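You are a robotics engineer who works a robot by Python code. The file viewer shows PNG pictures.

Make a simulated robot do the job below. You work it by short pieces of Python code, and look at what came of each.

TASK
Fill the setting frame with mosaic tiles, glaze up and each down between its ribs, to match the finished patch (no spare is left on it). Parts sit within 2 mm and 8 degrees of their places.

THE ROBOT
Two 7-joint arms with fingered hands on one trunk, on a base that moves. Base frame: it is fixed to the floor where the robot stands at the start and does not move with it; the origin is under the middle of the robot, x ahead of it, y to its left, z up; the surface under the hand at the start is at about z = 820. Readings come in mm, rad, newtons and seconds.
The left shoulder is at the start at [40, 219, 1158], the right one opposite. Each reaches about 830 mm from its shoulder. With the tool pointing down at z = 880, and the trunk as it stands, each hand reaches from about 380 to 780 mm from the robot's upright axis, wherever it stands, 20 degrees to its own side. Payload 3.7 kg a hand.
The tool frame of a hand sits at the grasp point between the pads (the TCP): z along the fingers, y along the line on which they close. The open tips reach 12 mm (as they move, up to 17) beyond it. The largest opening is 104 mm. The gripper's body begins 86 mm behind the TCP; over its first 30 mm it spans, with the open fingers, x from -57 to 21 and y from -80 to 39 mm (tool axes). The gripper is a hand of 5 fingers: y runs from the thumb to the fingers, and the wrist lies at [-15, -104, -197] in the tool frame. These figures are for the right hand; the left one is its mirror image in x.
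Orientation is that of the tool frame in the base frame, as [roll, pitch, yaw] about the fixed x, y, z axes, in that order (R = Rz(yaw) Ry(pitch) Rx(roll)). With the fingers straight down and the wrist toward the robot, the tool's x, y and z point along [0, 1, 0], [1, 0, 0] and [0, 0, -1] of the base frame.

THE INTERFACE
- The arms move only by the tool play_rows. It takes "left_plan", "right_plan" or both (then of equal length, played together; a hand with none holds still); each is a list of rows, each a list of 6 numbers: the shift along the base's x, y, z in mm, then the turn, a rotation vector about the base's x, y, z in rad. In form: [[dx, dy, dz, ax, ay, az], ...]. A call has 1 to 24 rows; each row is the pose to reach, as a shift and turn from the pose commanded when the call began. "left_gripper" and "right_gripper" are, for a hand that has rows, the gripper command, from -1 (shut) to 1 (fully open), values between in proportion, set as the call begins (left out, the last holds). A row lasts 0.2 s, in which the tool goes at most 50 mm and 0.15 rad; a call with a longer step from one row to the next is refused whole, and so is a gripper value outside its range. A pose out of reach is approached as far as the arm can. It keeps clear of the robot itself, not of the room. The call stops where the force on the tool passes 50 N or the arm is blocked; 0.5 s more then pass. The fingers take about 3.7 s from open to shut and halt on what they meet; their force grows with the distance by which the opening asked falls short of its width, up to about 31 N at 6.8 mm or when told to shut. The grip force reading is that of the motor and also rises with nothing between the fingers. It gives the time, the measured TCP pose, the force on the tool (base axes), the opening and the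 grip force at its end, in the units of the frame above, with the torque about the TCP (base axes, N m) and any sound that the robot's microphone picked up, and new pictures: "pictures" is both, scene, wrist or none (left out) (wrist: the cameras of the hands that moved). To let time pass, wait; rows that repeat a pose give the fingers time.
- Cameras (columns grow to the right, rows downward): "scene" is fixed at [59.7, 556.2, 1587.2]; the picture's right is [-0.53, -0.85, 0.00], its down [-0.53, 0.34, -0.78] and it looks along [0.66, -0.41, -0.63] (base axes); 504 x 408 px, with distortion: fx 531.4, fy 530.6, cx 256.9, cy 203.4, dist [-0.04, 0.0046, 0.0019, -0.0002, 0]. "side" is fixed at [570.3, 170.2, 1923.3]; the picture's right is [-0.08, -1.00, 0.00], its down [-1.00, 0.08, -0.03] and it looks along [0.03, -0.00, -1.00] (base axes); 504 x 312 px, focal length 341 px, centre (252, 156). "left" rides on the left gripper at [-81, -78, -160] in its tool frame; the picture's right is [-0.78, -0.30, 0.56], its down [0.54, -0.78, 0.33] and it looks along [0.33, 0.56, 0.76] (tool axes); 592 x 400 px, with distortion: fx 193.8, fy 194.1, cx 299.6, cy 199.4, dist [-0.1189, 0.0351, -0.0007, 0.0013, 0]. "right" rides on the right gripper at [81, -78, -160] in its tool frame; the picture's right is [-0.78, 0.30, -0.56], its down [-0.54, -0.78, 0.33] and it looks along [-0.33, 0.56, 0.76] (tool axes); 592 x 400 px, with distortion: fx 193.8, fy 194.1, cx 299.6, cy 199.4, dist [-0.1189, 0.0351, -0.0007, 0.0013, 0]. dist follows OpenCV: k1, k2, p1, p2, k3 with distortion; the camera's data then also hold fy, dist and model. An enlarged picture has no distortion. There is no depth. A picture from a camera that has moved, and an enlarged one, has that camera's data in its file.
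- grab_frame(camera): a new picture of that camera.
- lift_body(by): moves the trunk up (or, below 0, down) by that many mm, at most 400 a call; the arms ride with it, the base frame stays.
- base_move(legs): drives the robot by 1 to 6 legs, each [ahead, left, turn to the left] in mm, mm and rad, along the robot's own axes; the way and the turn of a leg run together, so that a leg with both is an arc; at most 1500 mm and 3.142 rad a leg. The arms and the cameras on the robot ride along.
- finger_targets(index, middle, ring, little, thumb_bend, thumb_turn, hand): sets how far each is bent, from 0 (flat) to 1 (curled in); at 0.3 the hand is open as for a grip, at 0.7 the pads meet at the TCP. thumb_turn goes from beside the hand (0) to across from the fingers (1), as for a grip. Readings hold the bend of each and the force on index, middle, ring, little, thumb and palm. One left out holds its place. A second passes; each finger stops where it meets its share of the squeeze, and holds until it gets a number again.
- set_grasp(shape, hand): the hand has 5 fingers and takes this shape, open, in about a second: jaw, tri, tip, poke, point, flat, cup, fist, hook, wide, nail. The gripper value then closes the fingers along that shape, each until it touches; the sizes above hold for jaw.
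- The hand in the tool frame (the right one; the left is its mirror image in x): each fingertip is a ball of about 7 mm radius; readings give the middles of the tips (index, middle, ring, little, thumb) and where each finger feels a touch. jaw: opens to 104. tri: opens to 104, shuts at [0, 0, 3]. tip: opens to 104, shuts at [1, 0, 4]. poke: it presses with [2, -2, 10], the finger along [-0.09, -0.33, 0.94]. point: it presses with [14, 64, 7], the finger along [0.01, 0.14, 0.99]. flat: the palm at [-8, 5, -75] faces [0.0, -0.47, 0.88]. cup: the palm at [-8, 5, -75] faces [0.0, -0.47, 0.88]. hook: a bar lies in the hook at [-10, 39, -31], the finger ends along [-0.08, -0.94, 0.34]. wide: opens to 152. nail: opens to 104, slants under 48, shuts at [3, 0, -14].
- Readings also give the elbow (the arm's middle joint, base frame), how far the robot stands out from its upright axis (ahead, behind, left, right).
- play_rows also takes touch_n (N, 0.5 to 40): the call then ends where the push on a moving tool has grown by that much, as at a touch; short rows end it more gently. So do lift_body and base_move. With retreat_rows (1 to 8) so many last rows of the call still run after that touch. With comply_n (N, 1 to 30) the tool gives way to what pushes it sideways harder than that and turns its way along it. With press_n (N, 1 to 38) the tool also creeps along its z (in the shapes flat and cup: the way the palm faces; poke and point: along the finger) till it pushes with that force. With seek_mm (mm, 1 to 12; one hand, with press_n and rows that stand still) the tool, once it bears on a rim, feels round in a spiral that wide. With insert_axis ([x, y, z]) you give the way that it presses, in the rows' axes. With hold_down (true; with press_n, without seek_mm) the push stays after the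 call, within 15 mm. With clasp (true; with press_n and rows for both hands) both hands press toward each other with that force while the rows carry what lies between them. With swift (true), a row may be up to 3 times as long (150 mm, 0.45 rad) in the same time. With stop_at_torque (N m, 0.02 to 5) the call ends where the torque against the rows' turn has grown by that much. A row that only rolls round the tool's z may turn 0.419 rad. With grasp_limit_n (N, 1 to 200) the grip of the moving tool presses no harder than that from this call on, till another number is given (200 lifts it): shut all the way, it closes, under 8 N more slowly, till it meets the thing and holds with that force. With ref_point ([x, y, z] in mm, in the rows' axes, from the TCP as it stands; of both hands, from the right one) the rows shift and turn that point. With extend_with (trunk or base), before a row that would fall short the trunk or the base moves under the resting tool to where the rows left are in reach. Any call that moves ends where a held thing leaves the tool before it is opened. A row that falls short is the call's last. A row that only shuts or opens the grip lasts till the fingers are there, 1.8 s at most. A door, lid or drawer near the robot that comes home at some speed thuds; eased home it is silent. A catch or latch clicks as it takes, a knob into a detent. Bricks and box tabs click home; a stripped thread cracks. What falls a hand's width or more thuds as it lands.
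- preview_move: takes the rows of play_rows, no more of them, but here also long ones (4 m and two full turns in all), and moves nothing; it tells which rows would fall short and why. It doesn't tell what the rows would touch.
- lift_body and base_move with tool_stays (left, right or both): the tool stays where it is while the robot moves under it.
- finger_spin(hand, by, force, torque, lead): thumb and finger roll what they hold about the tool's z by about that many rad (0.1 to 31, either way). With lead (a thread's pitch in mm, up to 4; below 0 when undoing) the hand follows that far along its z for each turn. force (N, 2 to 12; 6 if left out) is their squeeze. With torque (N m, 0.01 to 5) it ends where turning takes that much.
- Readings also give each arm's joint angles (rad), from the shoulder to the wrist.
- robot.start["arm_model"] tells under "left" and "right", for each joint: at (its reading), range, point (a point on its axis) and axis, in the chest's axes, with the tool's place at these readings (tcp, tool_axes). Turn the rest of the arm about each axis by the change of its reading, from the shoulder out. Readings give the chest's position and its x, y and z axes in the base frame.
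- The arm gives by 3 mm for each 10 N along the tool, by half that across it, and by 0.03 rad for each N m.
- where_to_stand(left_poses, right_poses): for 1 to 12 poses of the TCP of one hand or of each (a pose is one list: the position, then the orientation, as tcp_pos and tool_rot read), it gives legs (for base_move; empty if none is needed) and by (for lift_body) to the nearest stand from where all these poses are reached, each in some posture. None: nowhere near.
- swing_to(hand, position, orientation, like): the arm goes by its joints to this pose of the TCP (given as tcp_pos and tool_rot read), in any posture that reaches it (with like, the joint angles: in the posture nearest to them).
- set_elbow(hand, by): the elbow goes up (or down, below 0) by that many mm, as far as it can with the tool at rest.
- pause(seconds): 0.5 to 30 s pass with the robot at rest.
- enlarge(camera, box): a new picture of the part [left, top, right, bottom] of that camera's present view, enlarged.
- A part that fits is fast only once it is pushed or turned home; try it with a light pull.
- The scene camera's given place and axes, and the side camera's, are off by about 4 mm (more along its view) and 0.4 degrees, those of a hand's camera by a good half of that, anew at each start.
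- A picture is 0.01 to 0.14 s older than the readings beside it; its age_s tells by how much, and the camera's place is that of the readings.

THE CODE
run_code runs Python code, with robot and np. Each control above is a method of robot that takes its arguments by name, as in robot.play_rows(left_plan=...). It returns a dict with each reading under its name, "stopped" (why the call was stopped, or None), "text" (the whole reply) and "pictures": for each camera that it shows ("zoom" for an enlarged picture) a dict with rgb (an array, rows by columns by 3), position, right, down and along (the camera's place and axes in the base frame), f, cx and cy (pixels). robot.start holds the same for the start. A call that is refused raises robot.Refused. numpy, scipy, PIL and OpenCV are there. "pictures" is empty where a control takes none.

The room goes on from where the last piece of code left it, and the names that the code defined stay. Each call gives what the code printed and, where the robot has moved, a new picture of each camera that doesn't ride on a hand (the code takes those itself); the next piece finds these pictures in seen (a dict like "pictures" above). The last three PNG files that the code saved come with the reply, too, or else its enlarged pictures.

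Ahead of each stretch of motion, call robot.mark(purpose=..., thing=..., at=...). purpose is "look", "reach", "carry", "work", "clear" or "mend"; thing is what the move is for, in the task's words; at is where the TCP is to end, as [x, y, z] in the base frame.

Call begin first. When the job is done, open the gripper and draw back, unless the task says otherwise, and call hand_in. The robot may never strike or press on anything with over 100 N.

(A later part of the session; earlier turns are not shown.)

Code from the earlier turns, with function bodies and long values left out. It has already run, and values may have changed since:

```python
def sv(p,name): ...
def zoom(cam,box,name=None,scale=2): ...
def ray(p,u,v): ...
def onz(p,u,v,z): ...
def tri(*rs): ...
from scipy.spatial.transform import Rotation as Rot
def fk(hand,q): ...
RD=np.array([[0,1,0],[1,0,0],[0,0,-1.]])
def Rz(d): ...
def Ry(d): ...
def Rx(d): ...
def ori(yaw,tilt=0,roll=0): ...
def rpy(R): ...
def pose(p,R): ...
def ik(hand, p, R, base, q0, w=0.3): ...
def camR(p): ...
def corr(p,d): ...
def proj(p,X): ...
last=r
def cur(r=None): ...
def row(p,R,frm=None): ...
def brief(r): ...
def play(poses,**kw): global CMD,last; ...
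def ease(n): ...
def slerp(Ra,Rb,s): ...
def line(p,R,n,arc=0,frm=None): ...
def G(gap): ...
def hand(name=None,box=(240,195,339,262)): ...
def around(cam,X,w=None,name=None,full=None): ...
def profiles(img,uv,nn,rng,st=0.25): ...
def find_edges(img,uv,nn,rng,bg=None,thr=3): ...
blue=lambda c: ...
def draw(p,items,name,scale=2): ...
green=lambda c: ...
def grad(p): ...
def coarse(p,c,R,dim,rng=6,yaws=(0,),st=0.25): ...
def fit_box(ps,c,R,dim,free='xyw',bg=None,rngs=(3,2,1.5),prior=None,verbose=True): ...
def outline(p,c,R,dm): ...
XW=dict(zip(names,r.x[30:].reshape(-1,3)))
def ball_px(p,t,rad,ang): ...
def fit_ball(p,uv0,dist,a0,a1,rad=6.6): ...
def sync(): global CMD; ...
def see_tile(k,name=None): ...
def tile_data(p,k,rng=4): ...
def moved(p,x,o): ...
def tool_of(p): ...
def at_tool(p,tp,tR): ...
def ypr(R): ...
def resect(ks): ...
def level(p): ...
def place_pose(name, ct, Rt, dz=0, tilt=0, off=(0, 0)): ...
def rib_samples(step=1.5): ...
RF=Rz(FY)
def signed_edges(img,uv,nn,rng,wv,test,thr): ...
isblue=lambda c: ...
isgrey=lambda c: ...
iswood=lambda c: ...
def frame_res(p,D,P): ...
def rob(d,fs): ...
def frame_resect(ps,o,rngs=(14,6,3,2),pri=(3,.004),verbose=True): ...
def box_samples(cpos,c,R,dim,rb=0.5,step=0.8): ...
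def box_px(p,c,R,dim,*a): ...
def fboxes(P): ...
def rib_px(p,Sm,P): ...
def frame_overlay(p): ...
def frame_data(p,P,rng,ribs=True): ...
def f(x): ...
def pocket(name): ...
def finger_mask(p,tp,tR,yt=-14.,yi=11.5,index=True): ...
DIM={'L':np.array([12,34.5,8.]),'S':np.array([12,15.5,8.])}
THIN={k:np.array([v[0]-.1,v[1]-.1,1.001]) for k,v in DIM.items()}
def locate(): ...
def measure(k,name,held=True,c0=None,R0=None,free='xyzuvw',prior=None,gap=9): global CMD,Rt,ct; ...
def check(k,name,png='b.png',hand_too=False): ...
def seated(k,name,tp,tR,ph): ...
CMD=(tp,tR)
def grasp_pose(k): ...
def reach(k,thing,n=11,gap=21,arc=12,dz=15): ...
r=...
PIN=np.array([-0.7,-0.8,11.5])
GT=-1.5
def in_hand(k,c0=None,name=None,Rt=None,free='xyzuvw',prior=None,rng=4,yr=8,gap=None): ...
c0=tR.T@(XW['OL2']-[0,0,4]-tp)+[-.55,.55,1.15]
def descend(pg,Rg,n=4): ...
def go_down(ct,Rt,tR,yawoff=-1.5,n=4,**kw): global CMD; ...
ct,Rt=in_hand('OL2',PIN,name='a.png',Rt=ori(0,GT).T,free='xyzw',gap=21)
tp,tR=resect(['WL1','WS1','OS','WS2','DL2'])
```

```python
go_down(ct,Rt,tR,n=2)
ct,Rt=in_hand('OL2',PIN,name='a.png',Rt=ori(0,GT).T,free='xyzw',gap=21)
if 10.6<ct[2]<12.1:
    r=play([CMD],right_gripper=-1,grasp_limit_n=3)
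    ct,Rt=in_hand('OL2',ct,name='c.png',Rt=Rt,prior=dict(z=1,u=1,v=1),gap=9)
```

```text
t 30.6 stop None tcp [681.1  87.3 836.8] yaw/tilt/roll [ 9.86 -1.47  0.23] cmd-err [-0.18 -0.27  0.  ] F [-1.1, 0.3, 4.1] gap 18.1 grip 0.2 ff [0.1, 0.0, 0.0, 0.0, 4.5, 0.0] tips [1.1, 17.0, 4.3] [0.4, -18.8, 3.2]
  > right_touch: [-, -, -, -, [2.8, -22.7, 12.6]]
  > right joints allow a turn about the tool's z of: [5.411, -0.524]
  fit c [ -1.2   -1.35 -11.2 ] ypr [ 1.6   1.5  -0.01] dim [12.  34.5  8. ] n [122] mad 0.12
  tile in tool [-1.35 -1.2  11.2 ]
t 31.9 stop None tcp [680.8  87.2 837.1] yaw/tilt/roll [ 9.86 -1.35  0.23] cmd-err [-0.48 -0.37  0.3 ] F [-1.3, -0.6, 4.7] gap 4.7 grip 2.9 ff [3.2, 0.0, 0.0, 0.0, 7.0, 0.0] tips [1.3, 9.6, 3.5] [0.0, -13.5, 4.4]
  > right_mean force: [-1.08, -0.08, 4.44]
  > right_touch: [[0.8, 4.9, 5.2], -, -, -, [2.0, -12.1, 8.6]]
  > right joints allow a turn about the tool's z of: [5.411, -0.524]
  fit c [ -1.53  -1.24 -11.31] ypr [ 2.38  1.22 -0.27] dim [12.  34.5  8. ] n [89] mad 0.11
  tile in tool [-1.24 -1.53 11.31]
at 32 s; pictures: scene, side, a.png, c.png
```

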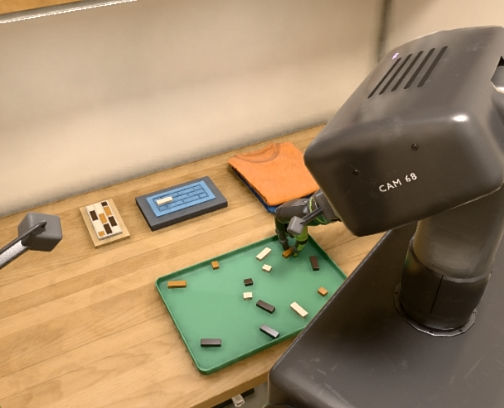

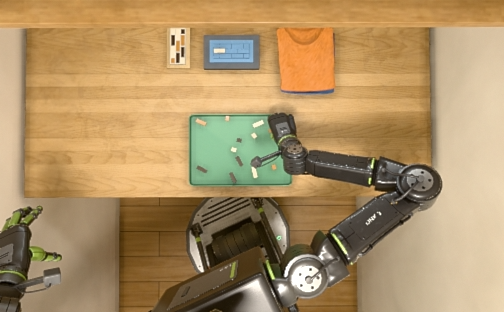

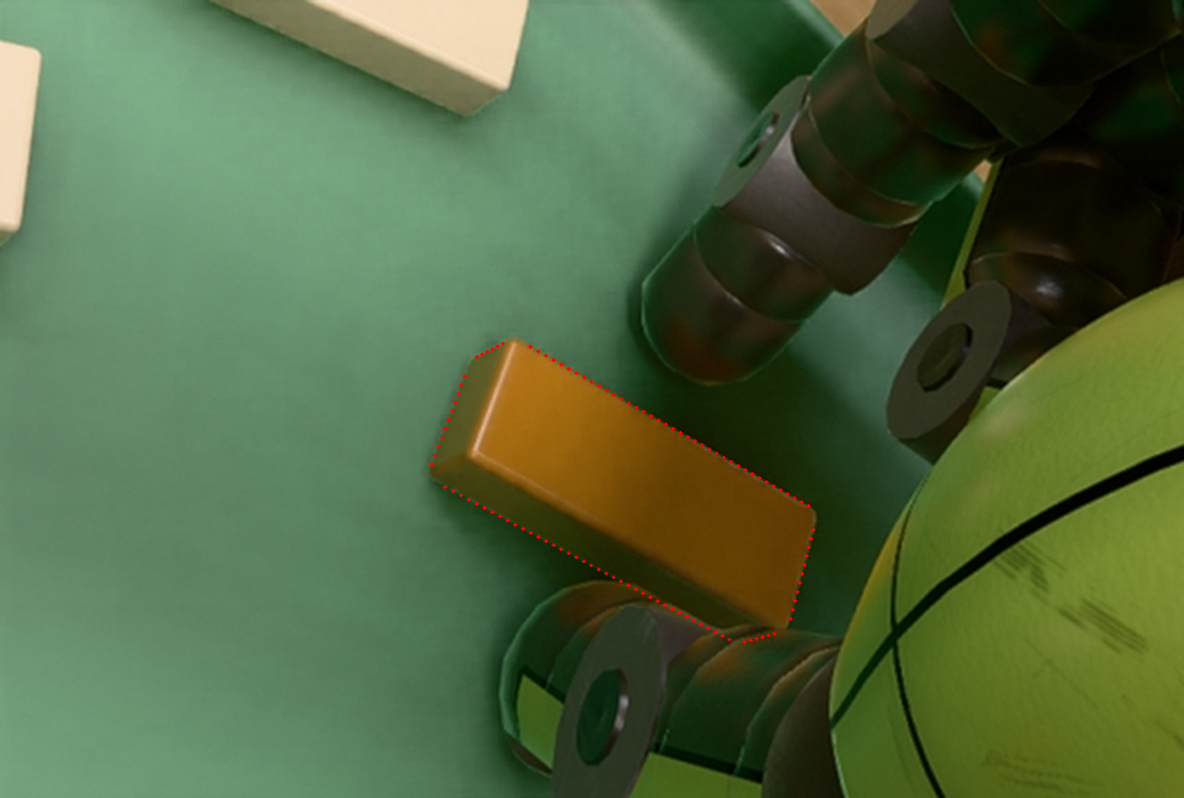

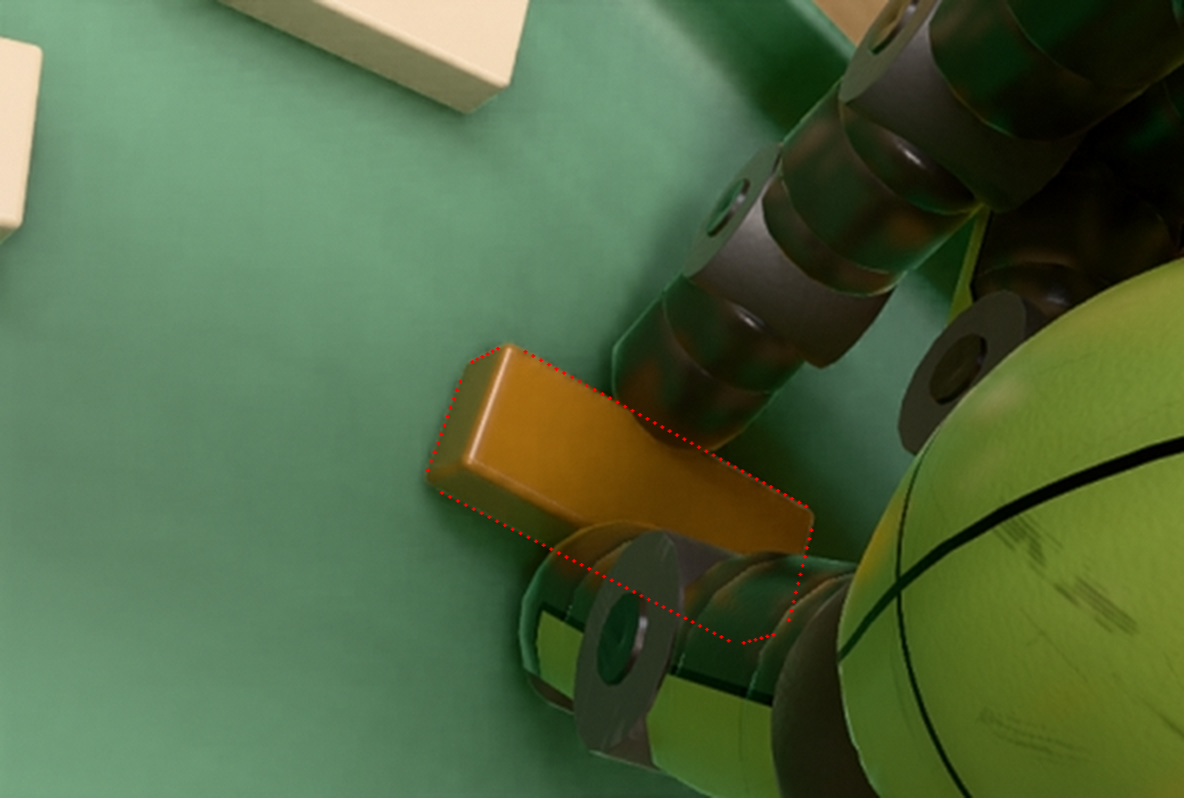

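```python
robot.mark(purpose='carry',thing='orange long mosaic tile',at=[float(x) for x in pocket('b2')+[0,0,14]])
p0,Ra=CMD
r=play([(p0+[0,0,z],Ra) for z in (3,9,17)])
ct,Rt=in_hand('OL2',ct,name='a.png',Rt=Rt,prior=dict(z=1,u=3,v=3),gap=9)
around('scene',XW['OL2']+[0,0,17],w=36,name='b.png');
```

```text
t 32.9 stop None tcp [682.6  86.3 852.4] yaw/tilt/roll [ 9.86 -1.47  0.23] cmd-err [ 1.32 -1.27 -1.4 ] F [-0.2, -0.4, -0.5] gap 5.1 grip 2.8 ff [3.3, 0.0, 0.1, 0.1, 3.2, 0.0] tips [1.3, 9.6, 3.5] [0.0, -13.5, 4.4]
  > right_touch: [[1.7, 5.3, 5.1], -, -, -, [0.0, -6.9, 4.5]]
  > right joints allow a turn about the tool's z of: [5.411, -0.698]
  fit c [ -0.92  -1.42 -12.14] ypr [ 1.66 -2.08 -0.71] dim [12.  34.5  8. ] n [87] mad 0.11
  tile in tool [-1.42 -0.92 12.14]
at 33 s; pictures: scene, side, a.png, b.png
```

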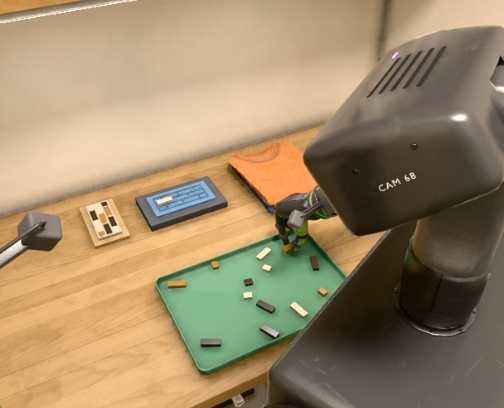

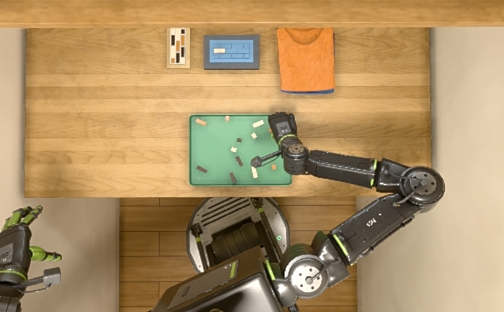

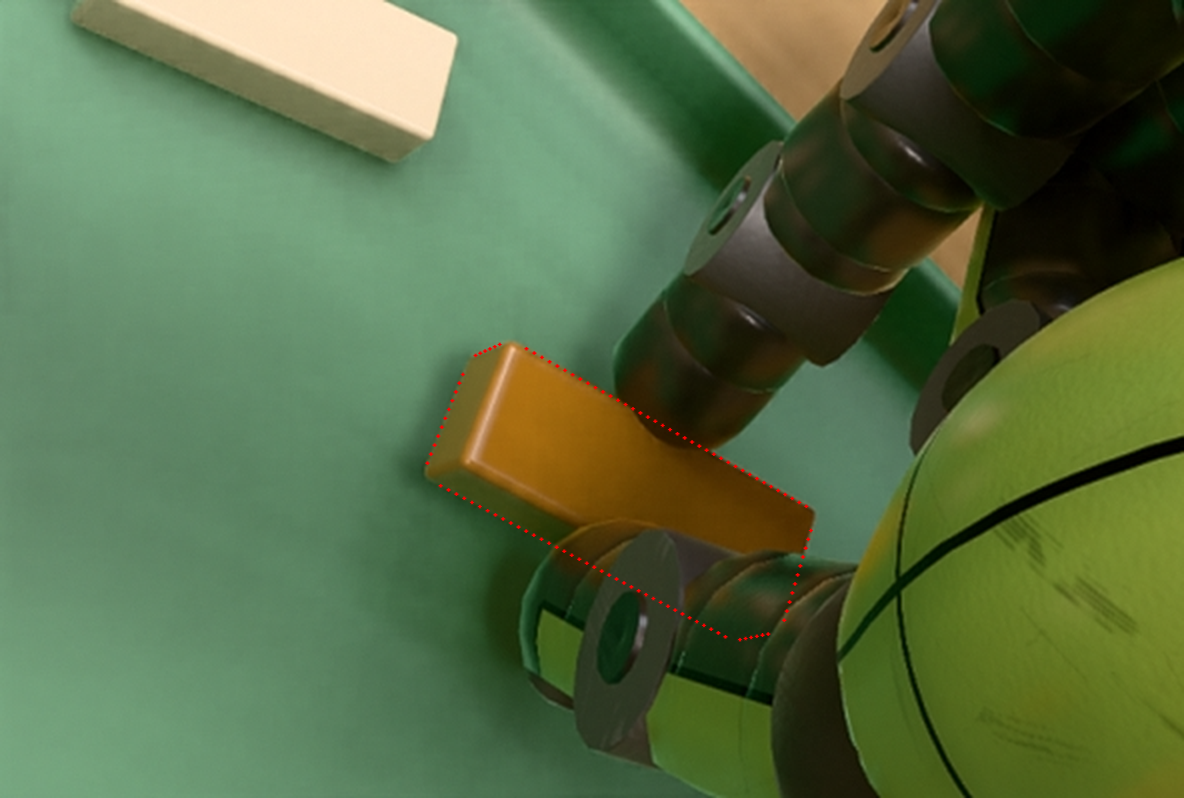

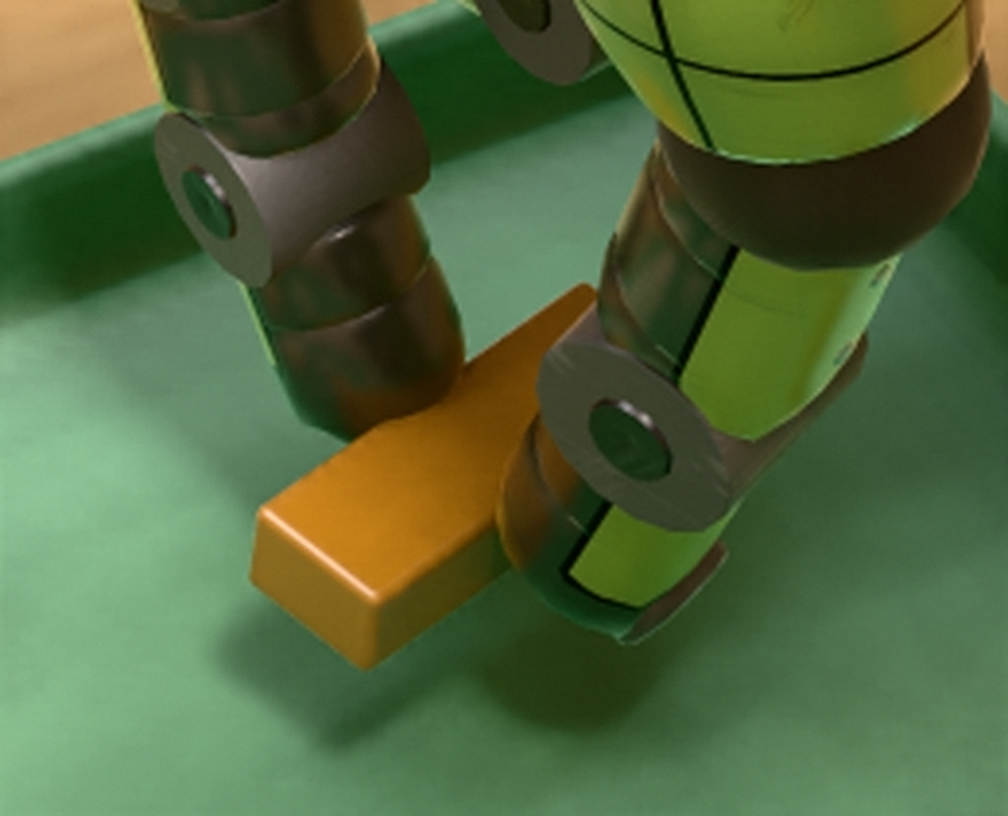

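```python
def swoop(p,R,n,h0,h1,frm=None):
    # rise, cross over and come down in one flowing path
    p0,Ra=frm or CMD; p=np.array(p,float); t=np.arange(1,n+1)/n
    sm=lambda x:(lambda y:y*y*(3-2*y))(np.clip(x,0,1))
    a=0.12 if h0>12 else 0.0
    s=sm((t-a)/(0.9-a)); top=max(p0[2]+h0,p[2]+h1)
    z=p0[2]+(top-p0[2])*sm(t/0.42)+(p[2]-top)*sm((t-0.62)/0.38)
    return [(np.r_[p0[:2]+(p-p0)[:2]*si,zi],slerp(Ra,R,si)) for si,zi in zip(s,z)]
def fitn(fn,n):
    while True:
        P=[CMD]+fn(n)
        if max(np.linalg.norm(a[0]-b[0]) for a,b in zip(P,P[1:]))<48 and max(Rot.from_matrix(a[1]@b[1].T).magnitude() for a,b in zip(P,P[1:]))<0.145: return P[1:]
        n+=1
sync(); CMD=(CMD[0]+[-1.3,0.8,0],CMD[1])
ph_,Rh_=place_pose('b2',ct,Rt,7)
r=play(fitn(lambda n:swoop(ph_,Rh_,n,10,16),10))
measure('OL2','b2');
```

```text
t 36.0 stop None tcp [941.2 206.  863.4] yaw/tilt/roll [-6.38  2.21  0.63] cmd-err [1.06 1.94 0.7 ] F [-0.2, -0.6, 0.2] gap 5.1 grip 2.9 ff [3.4, 0.0, 0.1, 0.0, 3.3, 0.0] tips [1.3, 9.6, 3.5] [0.0, -13.5, 4.4]
  > right_touch: [[1.2, 4.5, 5.1], -, -, -, [0.2, -6.4, 5.8]]
  > right joints allow a turn about the tool's z of: [0.873, -0.524]
  frame resect [-1.4   2.14 -1.31] [0.17 0.09 0.07] [[47, 94, 150], [25, 8, 107]] mad 0.19
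  tool [940.33 207.36 862.91] [-6.3   2.31  0.76] | tile vs pocket [-0.57  3.69  8.31] ypr [-1.07 -0.22 -0.53] in tool [-1.07 -1.44 11.05] [90, 85]
at 36 s; pictures: scene, side, a.png, b.png
```

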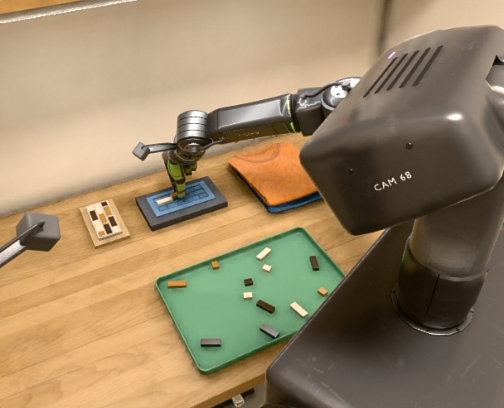

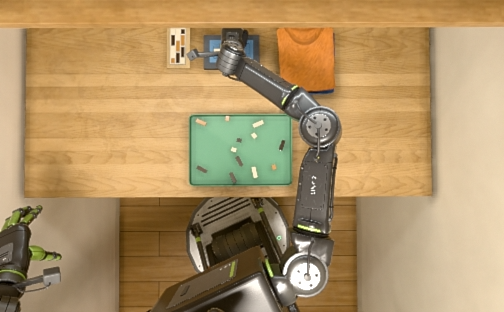

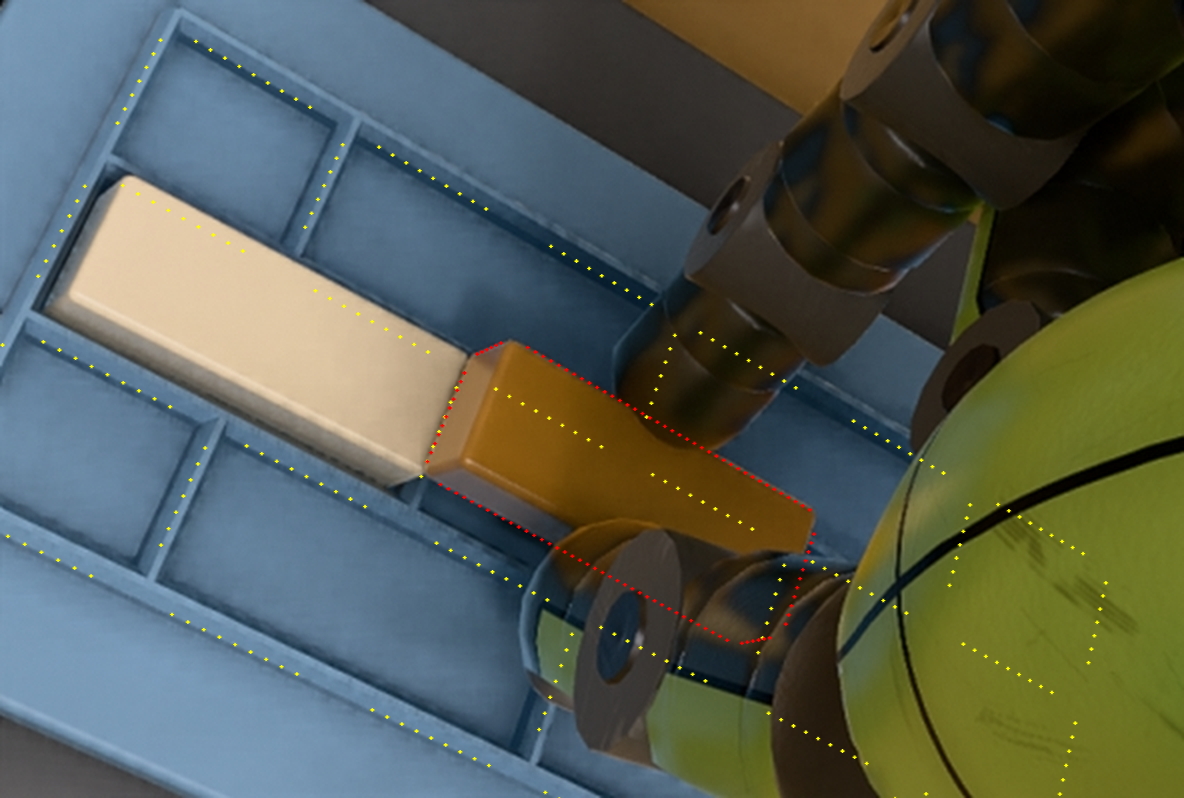

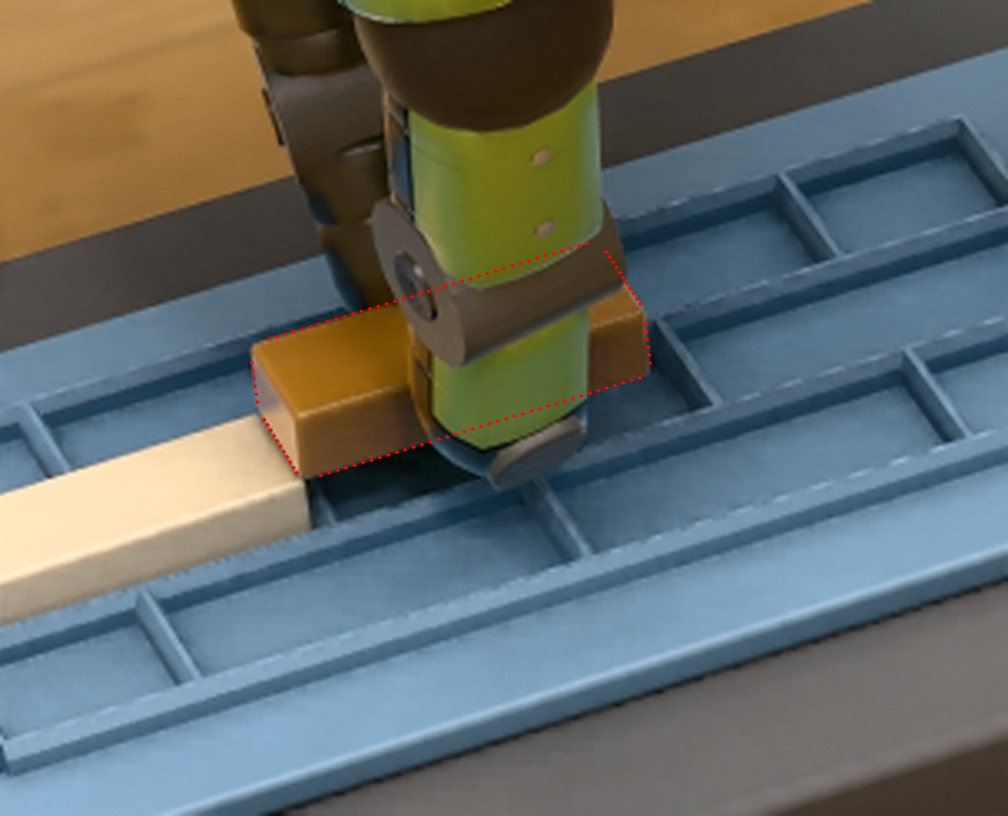

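```python
def lower(k,name,dz,tilt=0,off=(0,0),n=4,keep_roll=True):
    p0,Ra=CMD; e=Rot.from_matrix(RF.T@Ra@Rt).as_euler('ZYX',degrees=True)
    R=RF@Ry(e[1] if keep_roll else tilt)@Rx(e[2] if abs(e[2])<1 else 0)@Rt.T
    pp=pocket(name)+RF@[off[0],off[1],dz]-R@ct
    print('  move',RF.T@(pp-p0))
    play(descend(pp,R,n)); return measure(k,name)
lower('OL2','b2',3.5);
```

```text
move [ 0.55 -3.65 -4.81]
t 37.6 stop None tcp [940.7 200.6 857.7] yaw/tilt/roll [-5.29  2.21  0.57] cmd-err [ 0.1  -3.08 -0.4 ] F [-0.5, 0.5, 2.1] gap 6.8 grip 3.3 ff [5.9, 0.0, 0.0, 0.0, 3.5, 0.1] tips [1.1, 10.9, 4.1] [0.3, -11.5, 3.2]
  > right_touch: [[1.8, 8.4, 7.7], -, -, -, [0.3, -6.1, 3.5]]
  > right joints allow a turn about the tool's z of: [1.047, -0.524]
  frame resect [-2.12 -0.39 -0.26] [0.18 0.1  0.03] [[46, 91, 159], [22, 6, 112]] mad 0.16
  tool [939.56 201.56 858.08] [-5.28  2.29  0.7 ] | tile vs pocket [-0.19 -1.67  3.93] ypr [2.02 3.56 0.99] in tool [-0.52 -0.78 10.59] [92, 75]
at 38 s; pictures: scene, side, a.png, b.png
```

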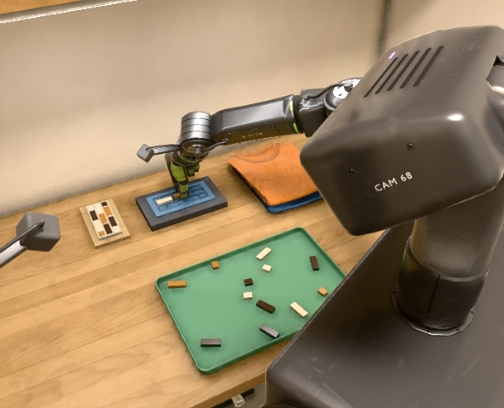

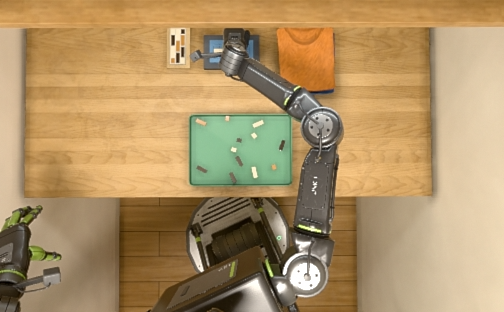

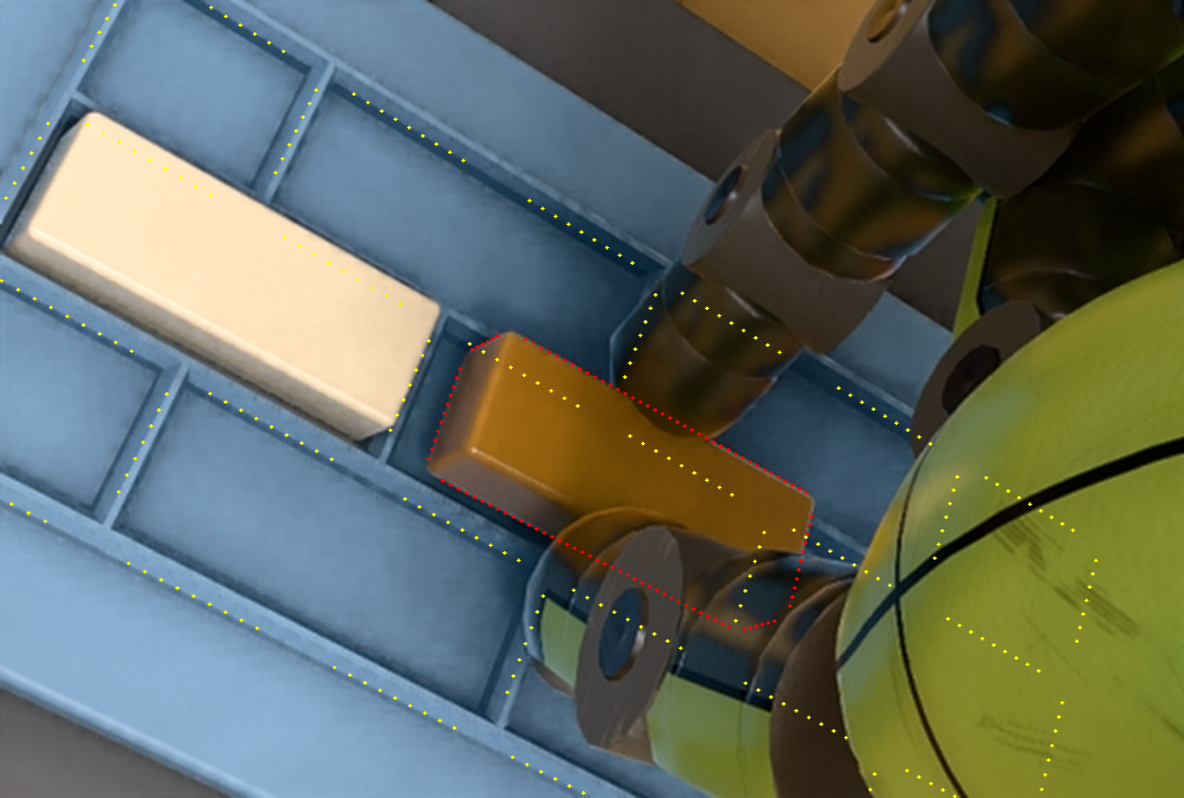

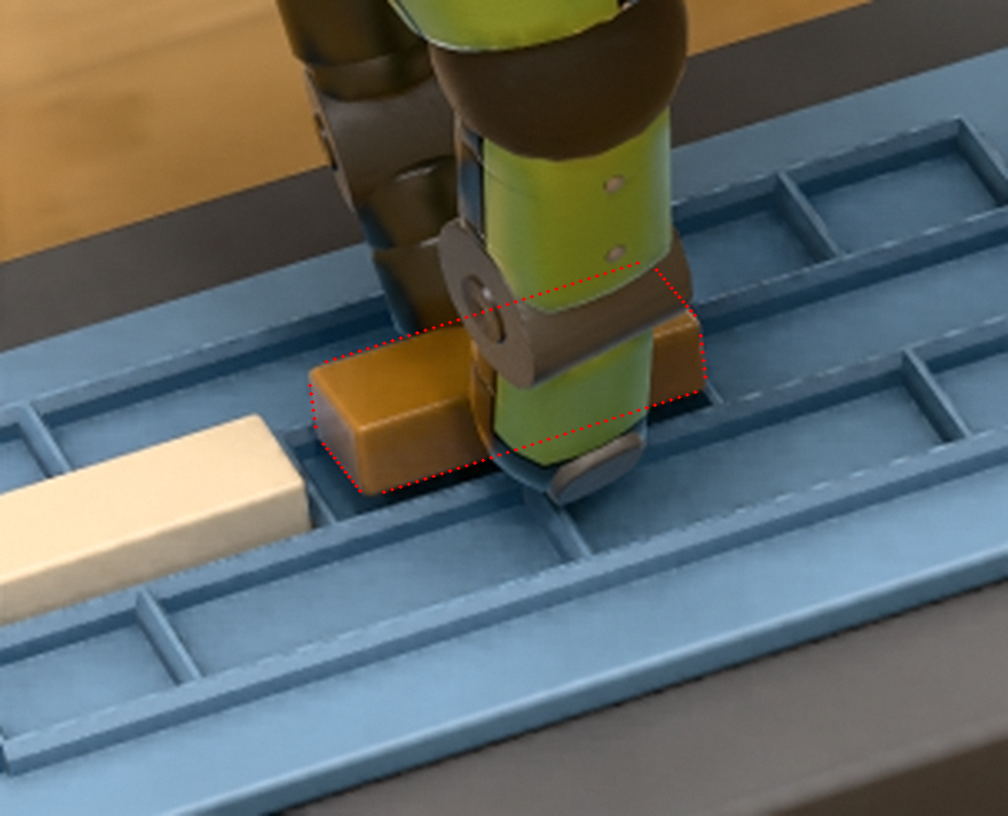

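```python
lower('OL2','b2',3.7,tilt=0.5,off=(0,-0.5),n=2,keep_roll=False);
```

```text
move [-0.37  1.13 -0.18]
t 38.2 stop None tcp [939.9 199.5 858. ] yaw/tilt/roll [-7.1  -0.89  0.46] cmd-err [ 0.62 -3.21  0.1 ] F [-0.3, 0.6, 3.2] gap 6.9 grip 2.9 ff [3.5, 0.1, 0.1, 0.0, 5.6, 0.0] tips [1.1, 10.9, 4.1] [0.3, -11.5, 3.2]
  > right_touch: [[0.3, 6.0, 6.1], -, -, -, [0.9, -9.7, 8.4]]
  > right joints allow a turn about the tool's z of: [1.047, -0.698]
  frame resect [-3.37  0.55 -0.19] [0.09 0.19 0.33] [[50, 91, 146], [24, 8, 110]] mad 0.16
  tool [938.9  202.17 857.46] [-6.82 -0.58  0.59] | tile vs pocket [-0.35 -1.26  3.16] ypr [0.32 2.12 0.6 ] in tool [-0.65 -0.75 10.7 ] [93, 75]
at 38 s; pictures: scene, side, a.png, b.png
```

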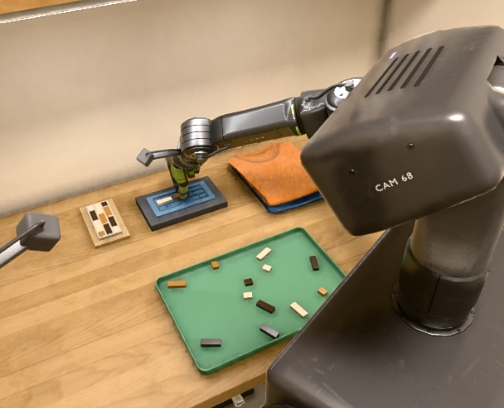

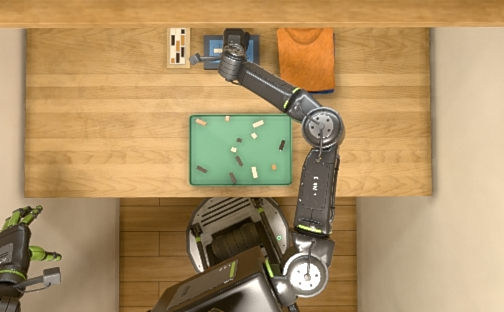

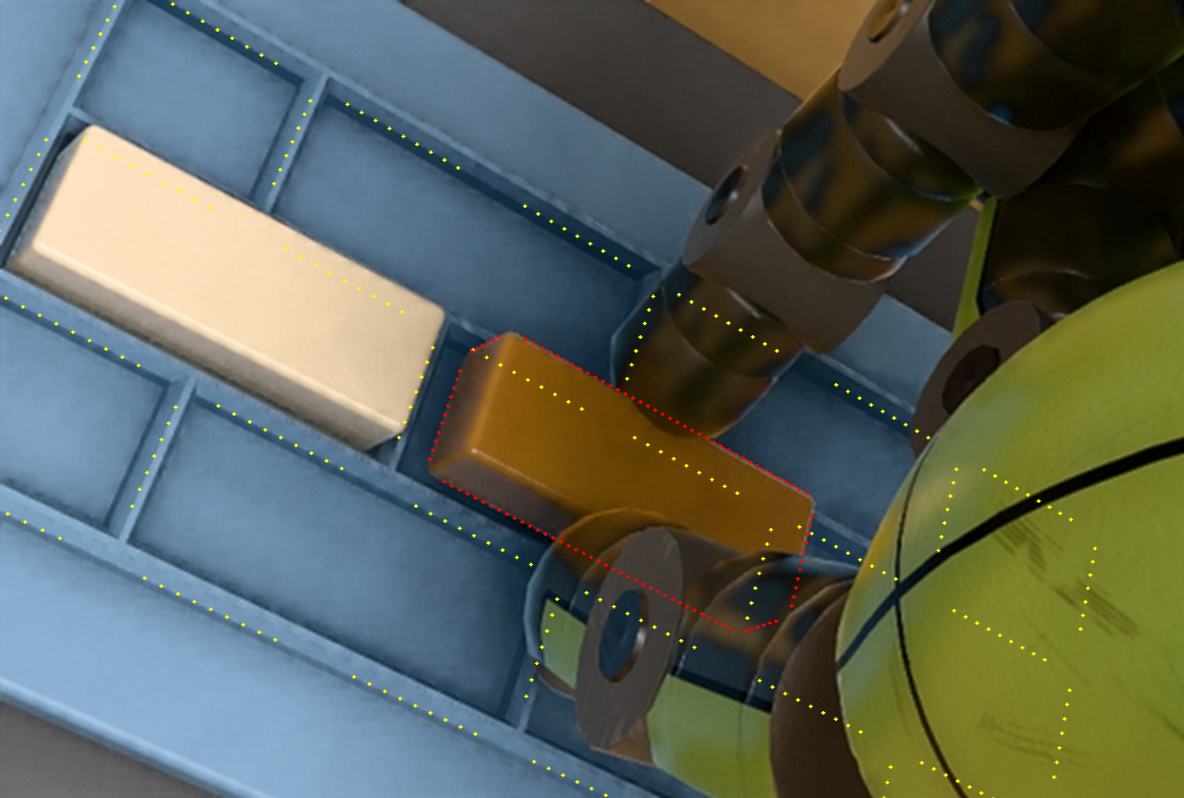

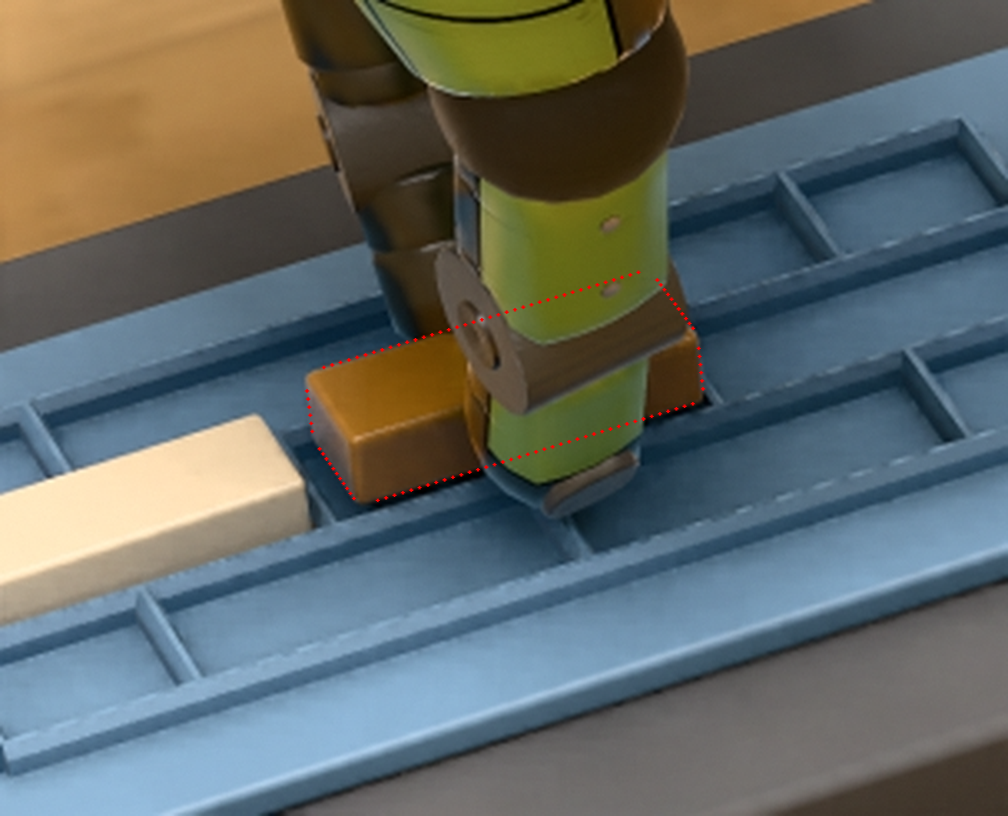

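```python
p0,Ra=CMD
r=play([(p0+RF@[0.3,0.8,0.6],Ra),(p0+RF@[0.5,1.3,0.7],Ra)])
measure('OL2','b2');
```

```text
t 38.7 stop None tcp [940.5 202.4 857.2] yaw/tilt/roll [-7.1  -0.78  0.34] cmd-err [ 1.   -1.02 -0.96] F [-1.4, -1.1, 3.0] gap 6.9 grip 3.1 ff [3.3, 0.1, 0.0, 0.1, 5.8, 0.0] tips [1.1, 10.9, 4.1] [0.3, -11.5, 3.2]
  > right_touch: [[0.4, 5.8, 5.9], -, -, -, [-0.2, -10.9, 8.0]]
  > right joints allow a turn about the tool's z of: [1.047, -0.698]
  frame resect [-3.02  0.74  0.08] [0.15 0.05 0.02] [[50, 90, 150], [24, 7, 113]] mad 0.16
  tool [939.75 203.22 857.41] [-7.04 -0.67  0.57] | tile vs pocket [ 0.41 -0.4   3.05] ypr [1.56 2.58 0.33] in tool [-0.91 -0.76 10.75] [91, 76]
at 39 s; pictures: scene, side, a.png, b.png
```

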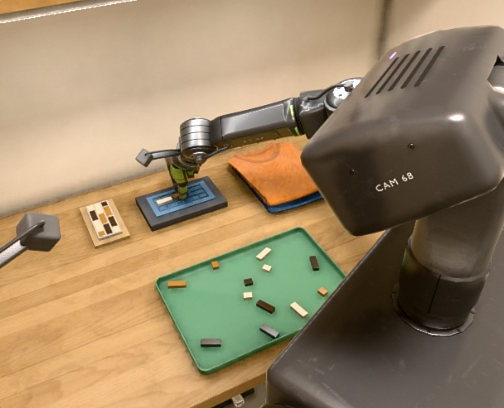

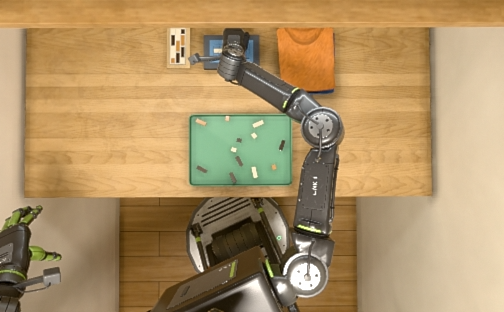

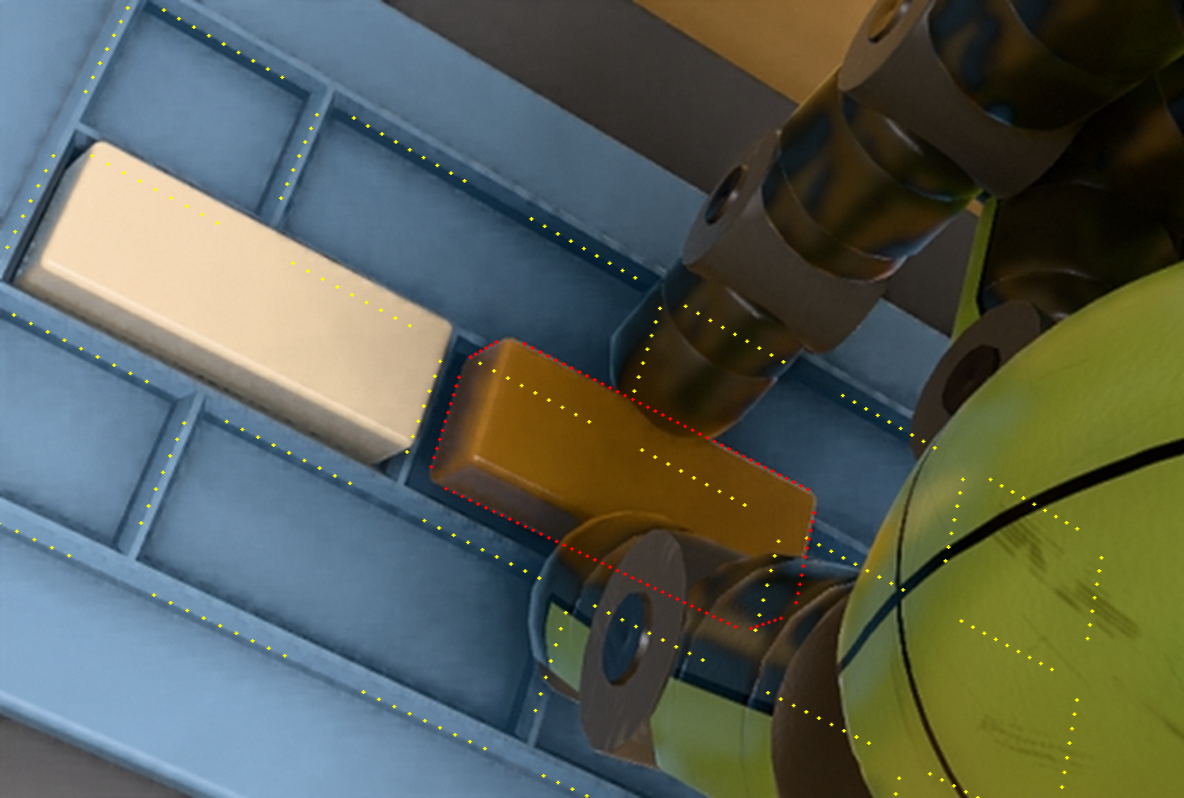

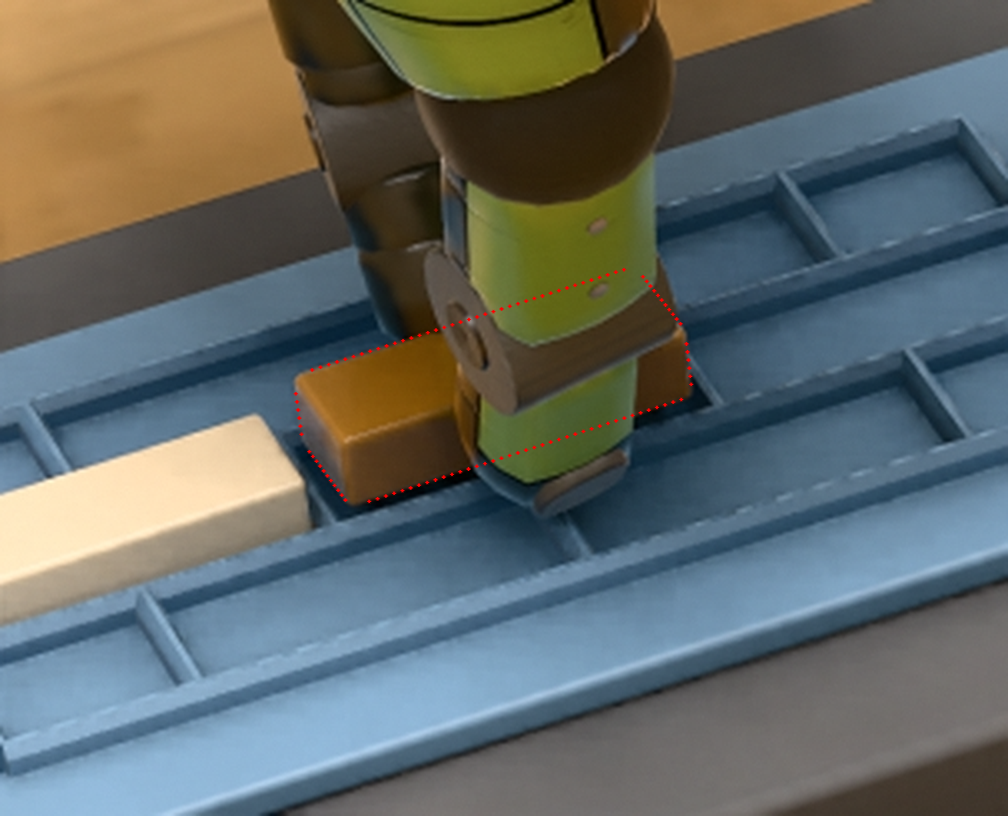

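```python
def release(k,name,thing,gap=21,R=None):
    global CMD
    p0,Ra=CMD
    robot.mark(purpose='clear',thing=thing,at=[float(x) for x in p0+[0,0,20]])
    play([(p0+[0,0,z],Ra if R is None else slerp(Ra,R,s)) for z,s in ((0,0),(3,0),(11,.3),(20,.75))],right_gripper=G(gap))
    tp,tR,ph=locate(); print('  lift err',tp-CMD[0]); CMD=(tp,tR); seated(k,name,tp,tR,ph); draw(ph,[],'a.png')
release('OL2','b2','orange long mosaic tile')
```

```text
t 40.8 stop None tcp [940.9 202.4 877.4] yaw/tilt/roll [-7.21 -0.78  0.46] cmd-err [ 1.15 -0.82 -0.01] F [0.7, 0.4, -0.3] gap 19.5 grip 0.1 ff [0.0, 0.0, 0.0, 0.0, 0.0, 0.1] tips [0.2, 18.0, 3.9] [-0.2, -18.7, 2.4]
  > right joints allow a turn about the tool's z of: [1.047, -0.698]
  frame resect [-3.26  0.94 -1.11] [ 0.17 -0.02 -0.  ] [[55, 89, 188], [37, 16, 143]] mad 0.16
  lift err [ 0.39  1.02 -1.05]
  seated? b2 [ 0.44 -0.51  0.19] ypr [-0.77  2.52 -0.25]
at 41 s; pictures: scene, side, c.png, a.png
```

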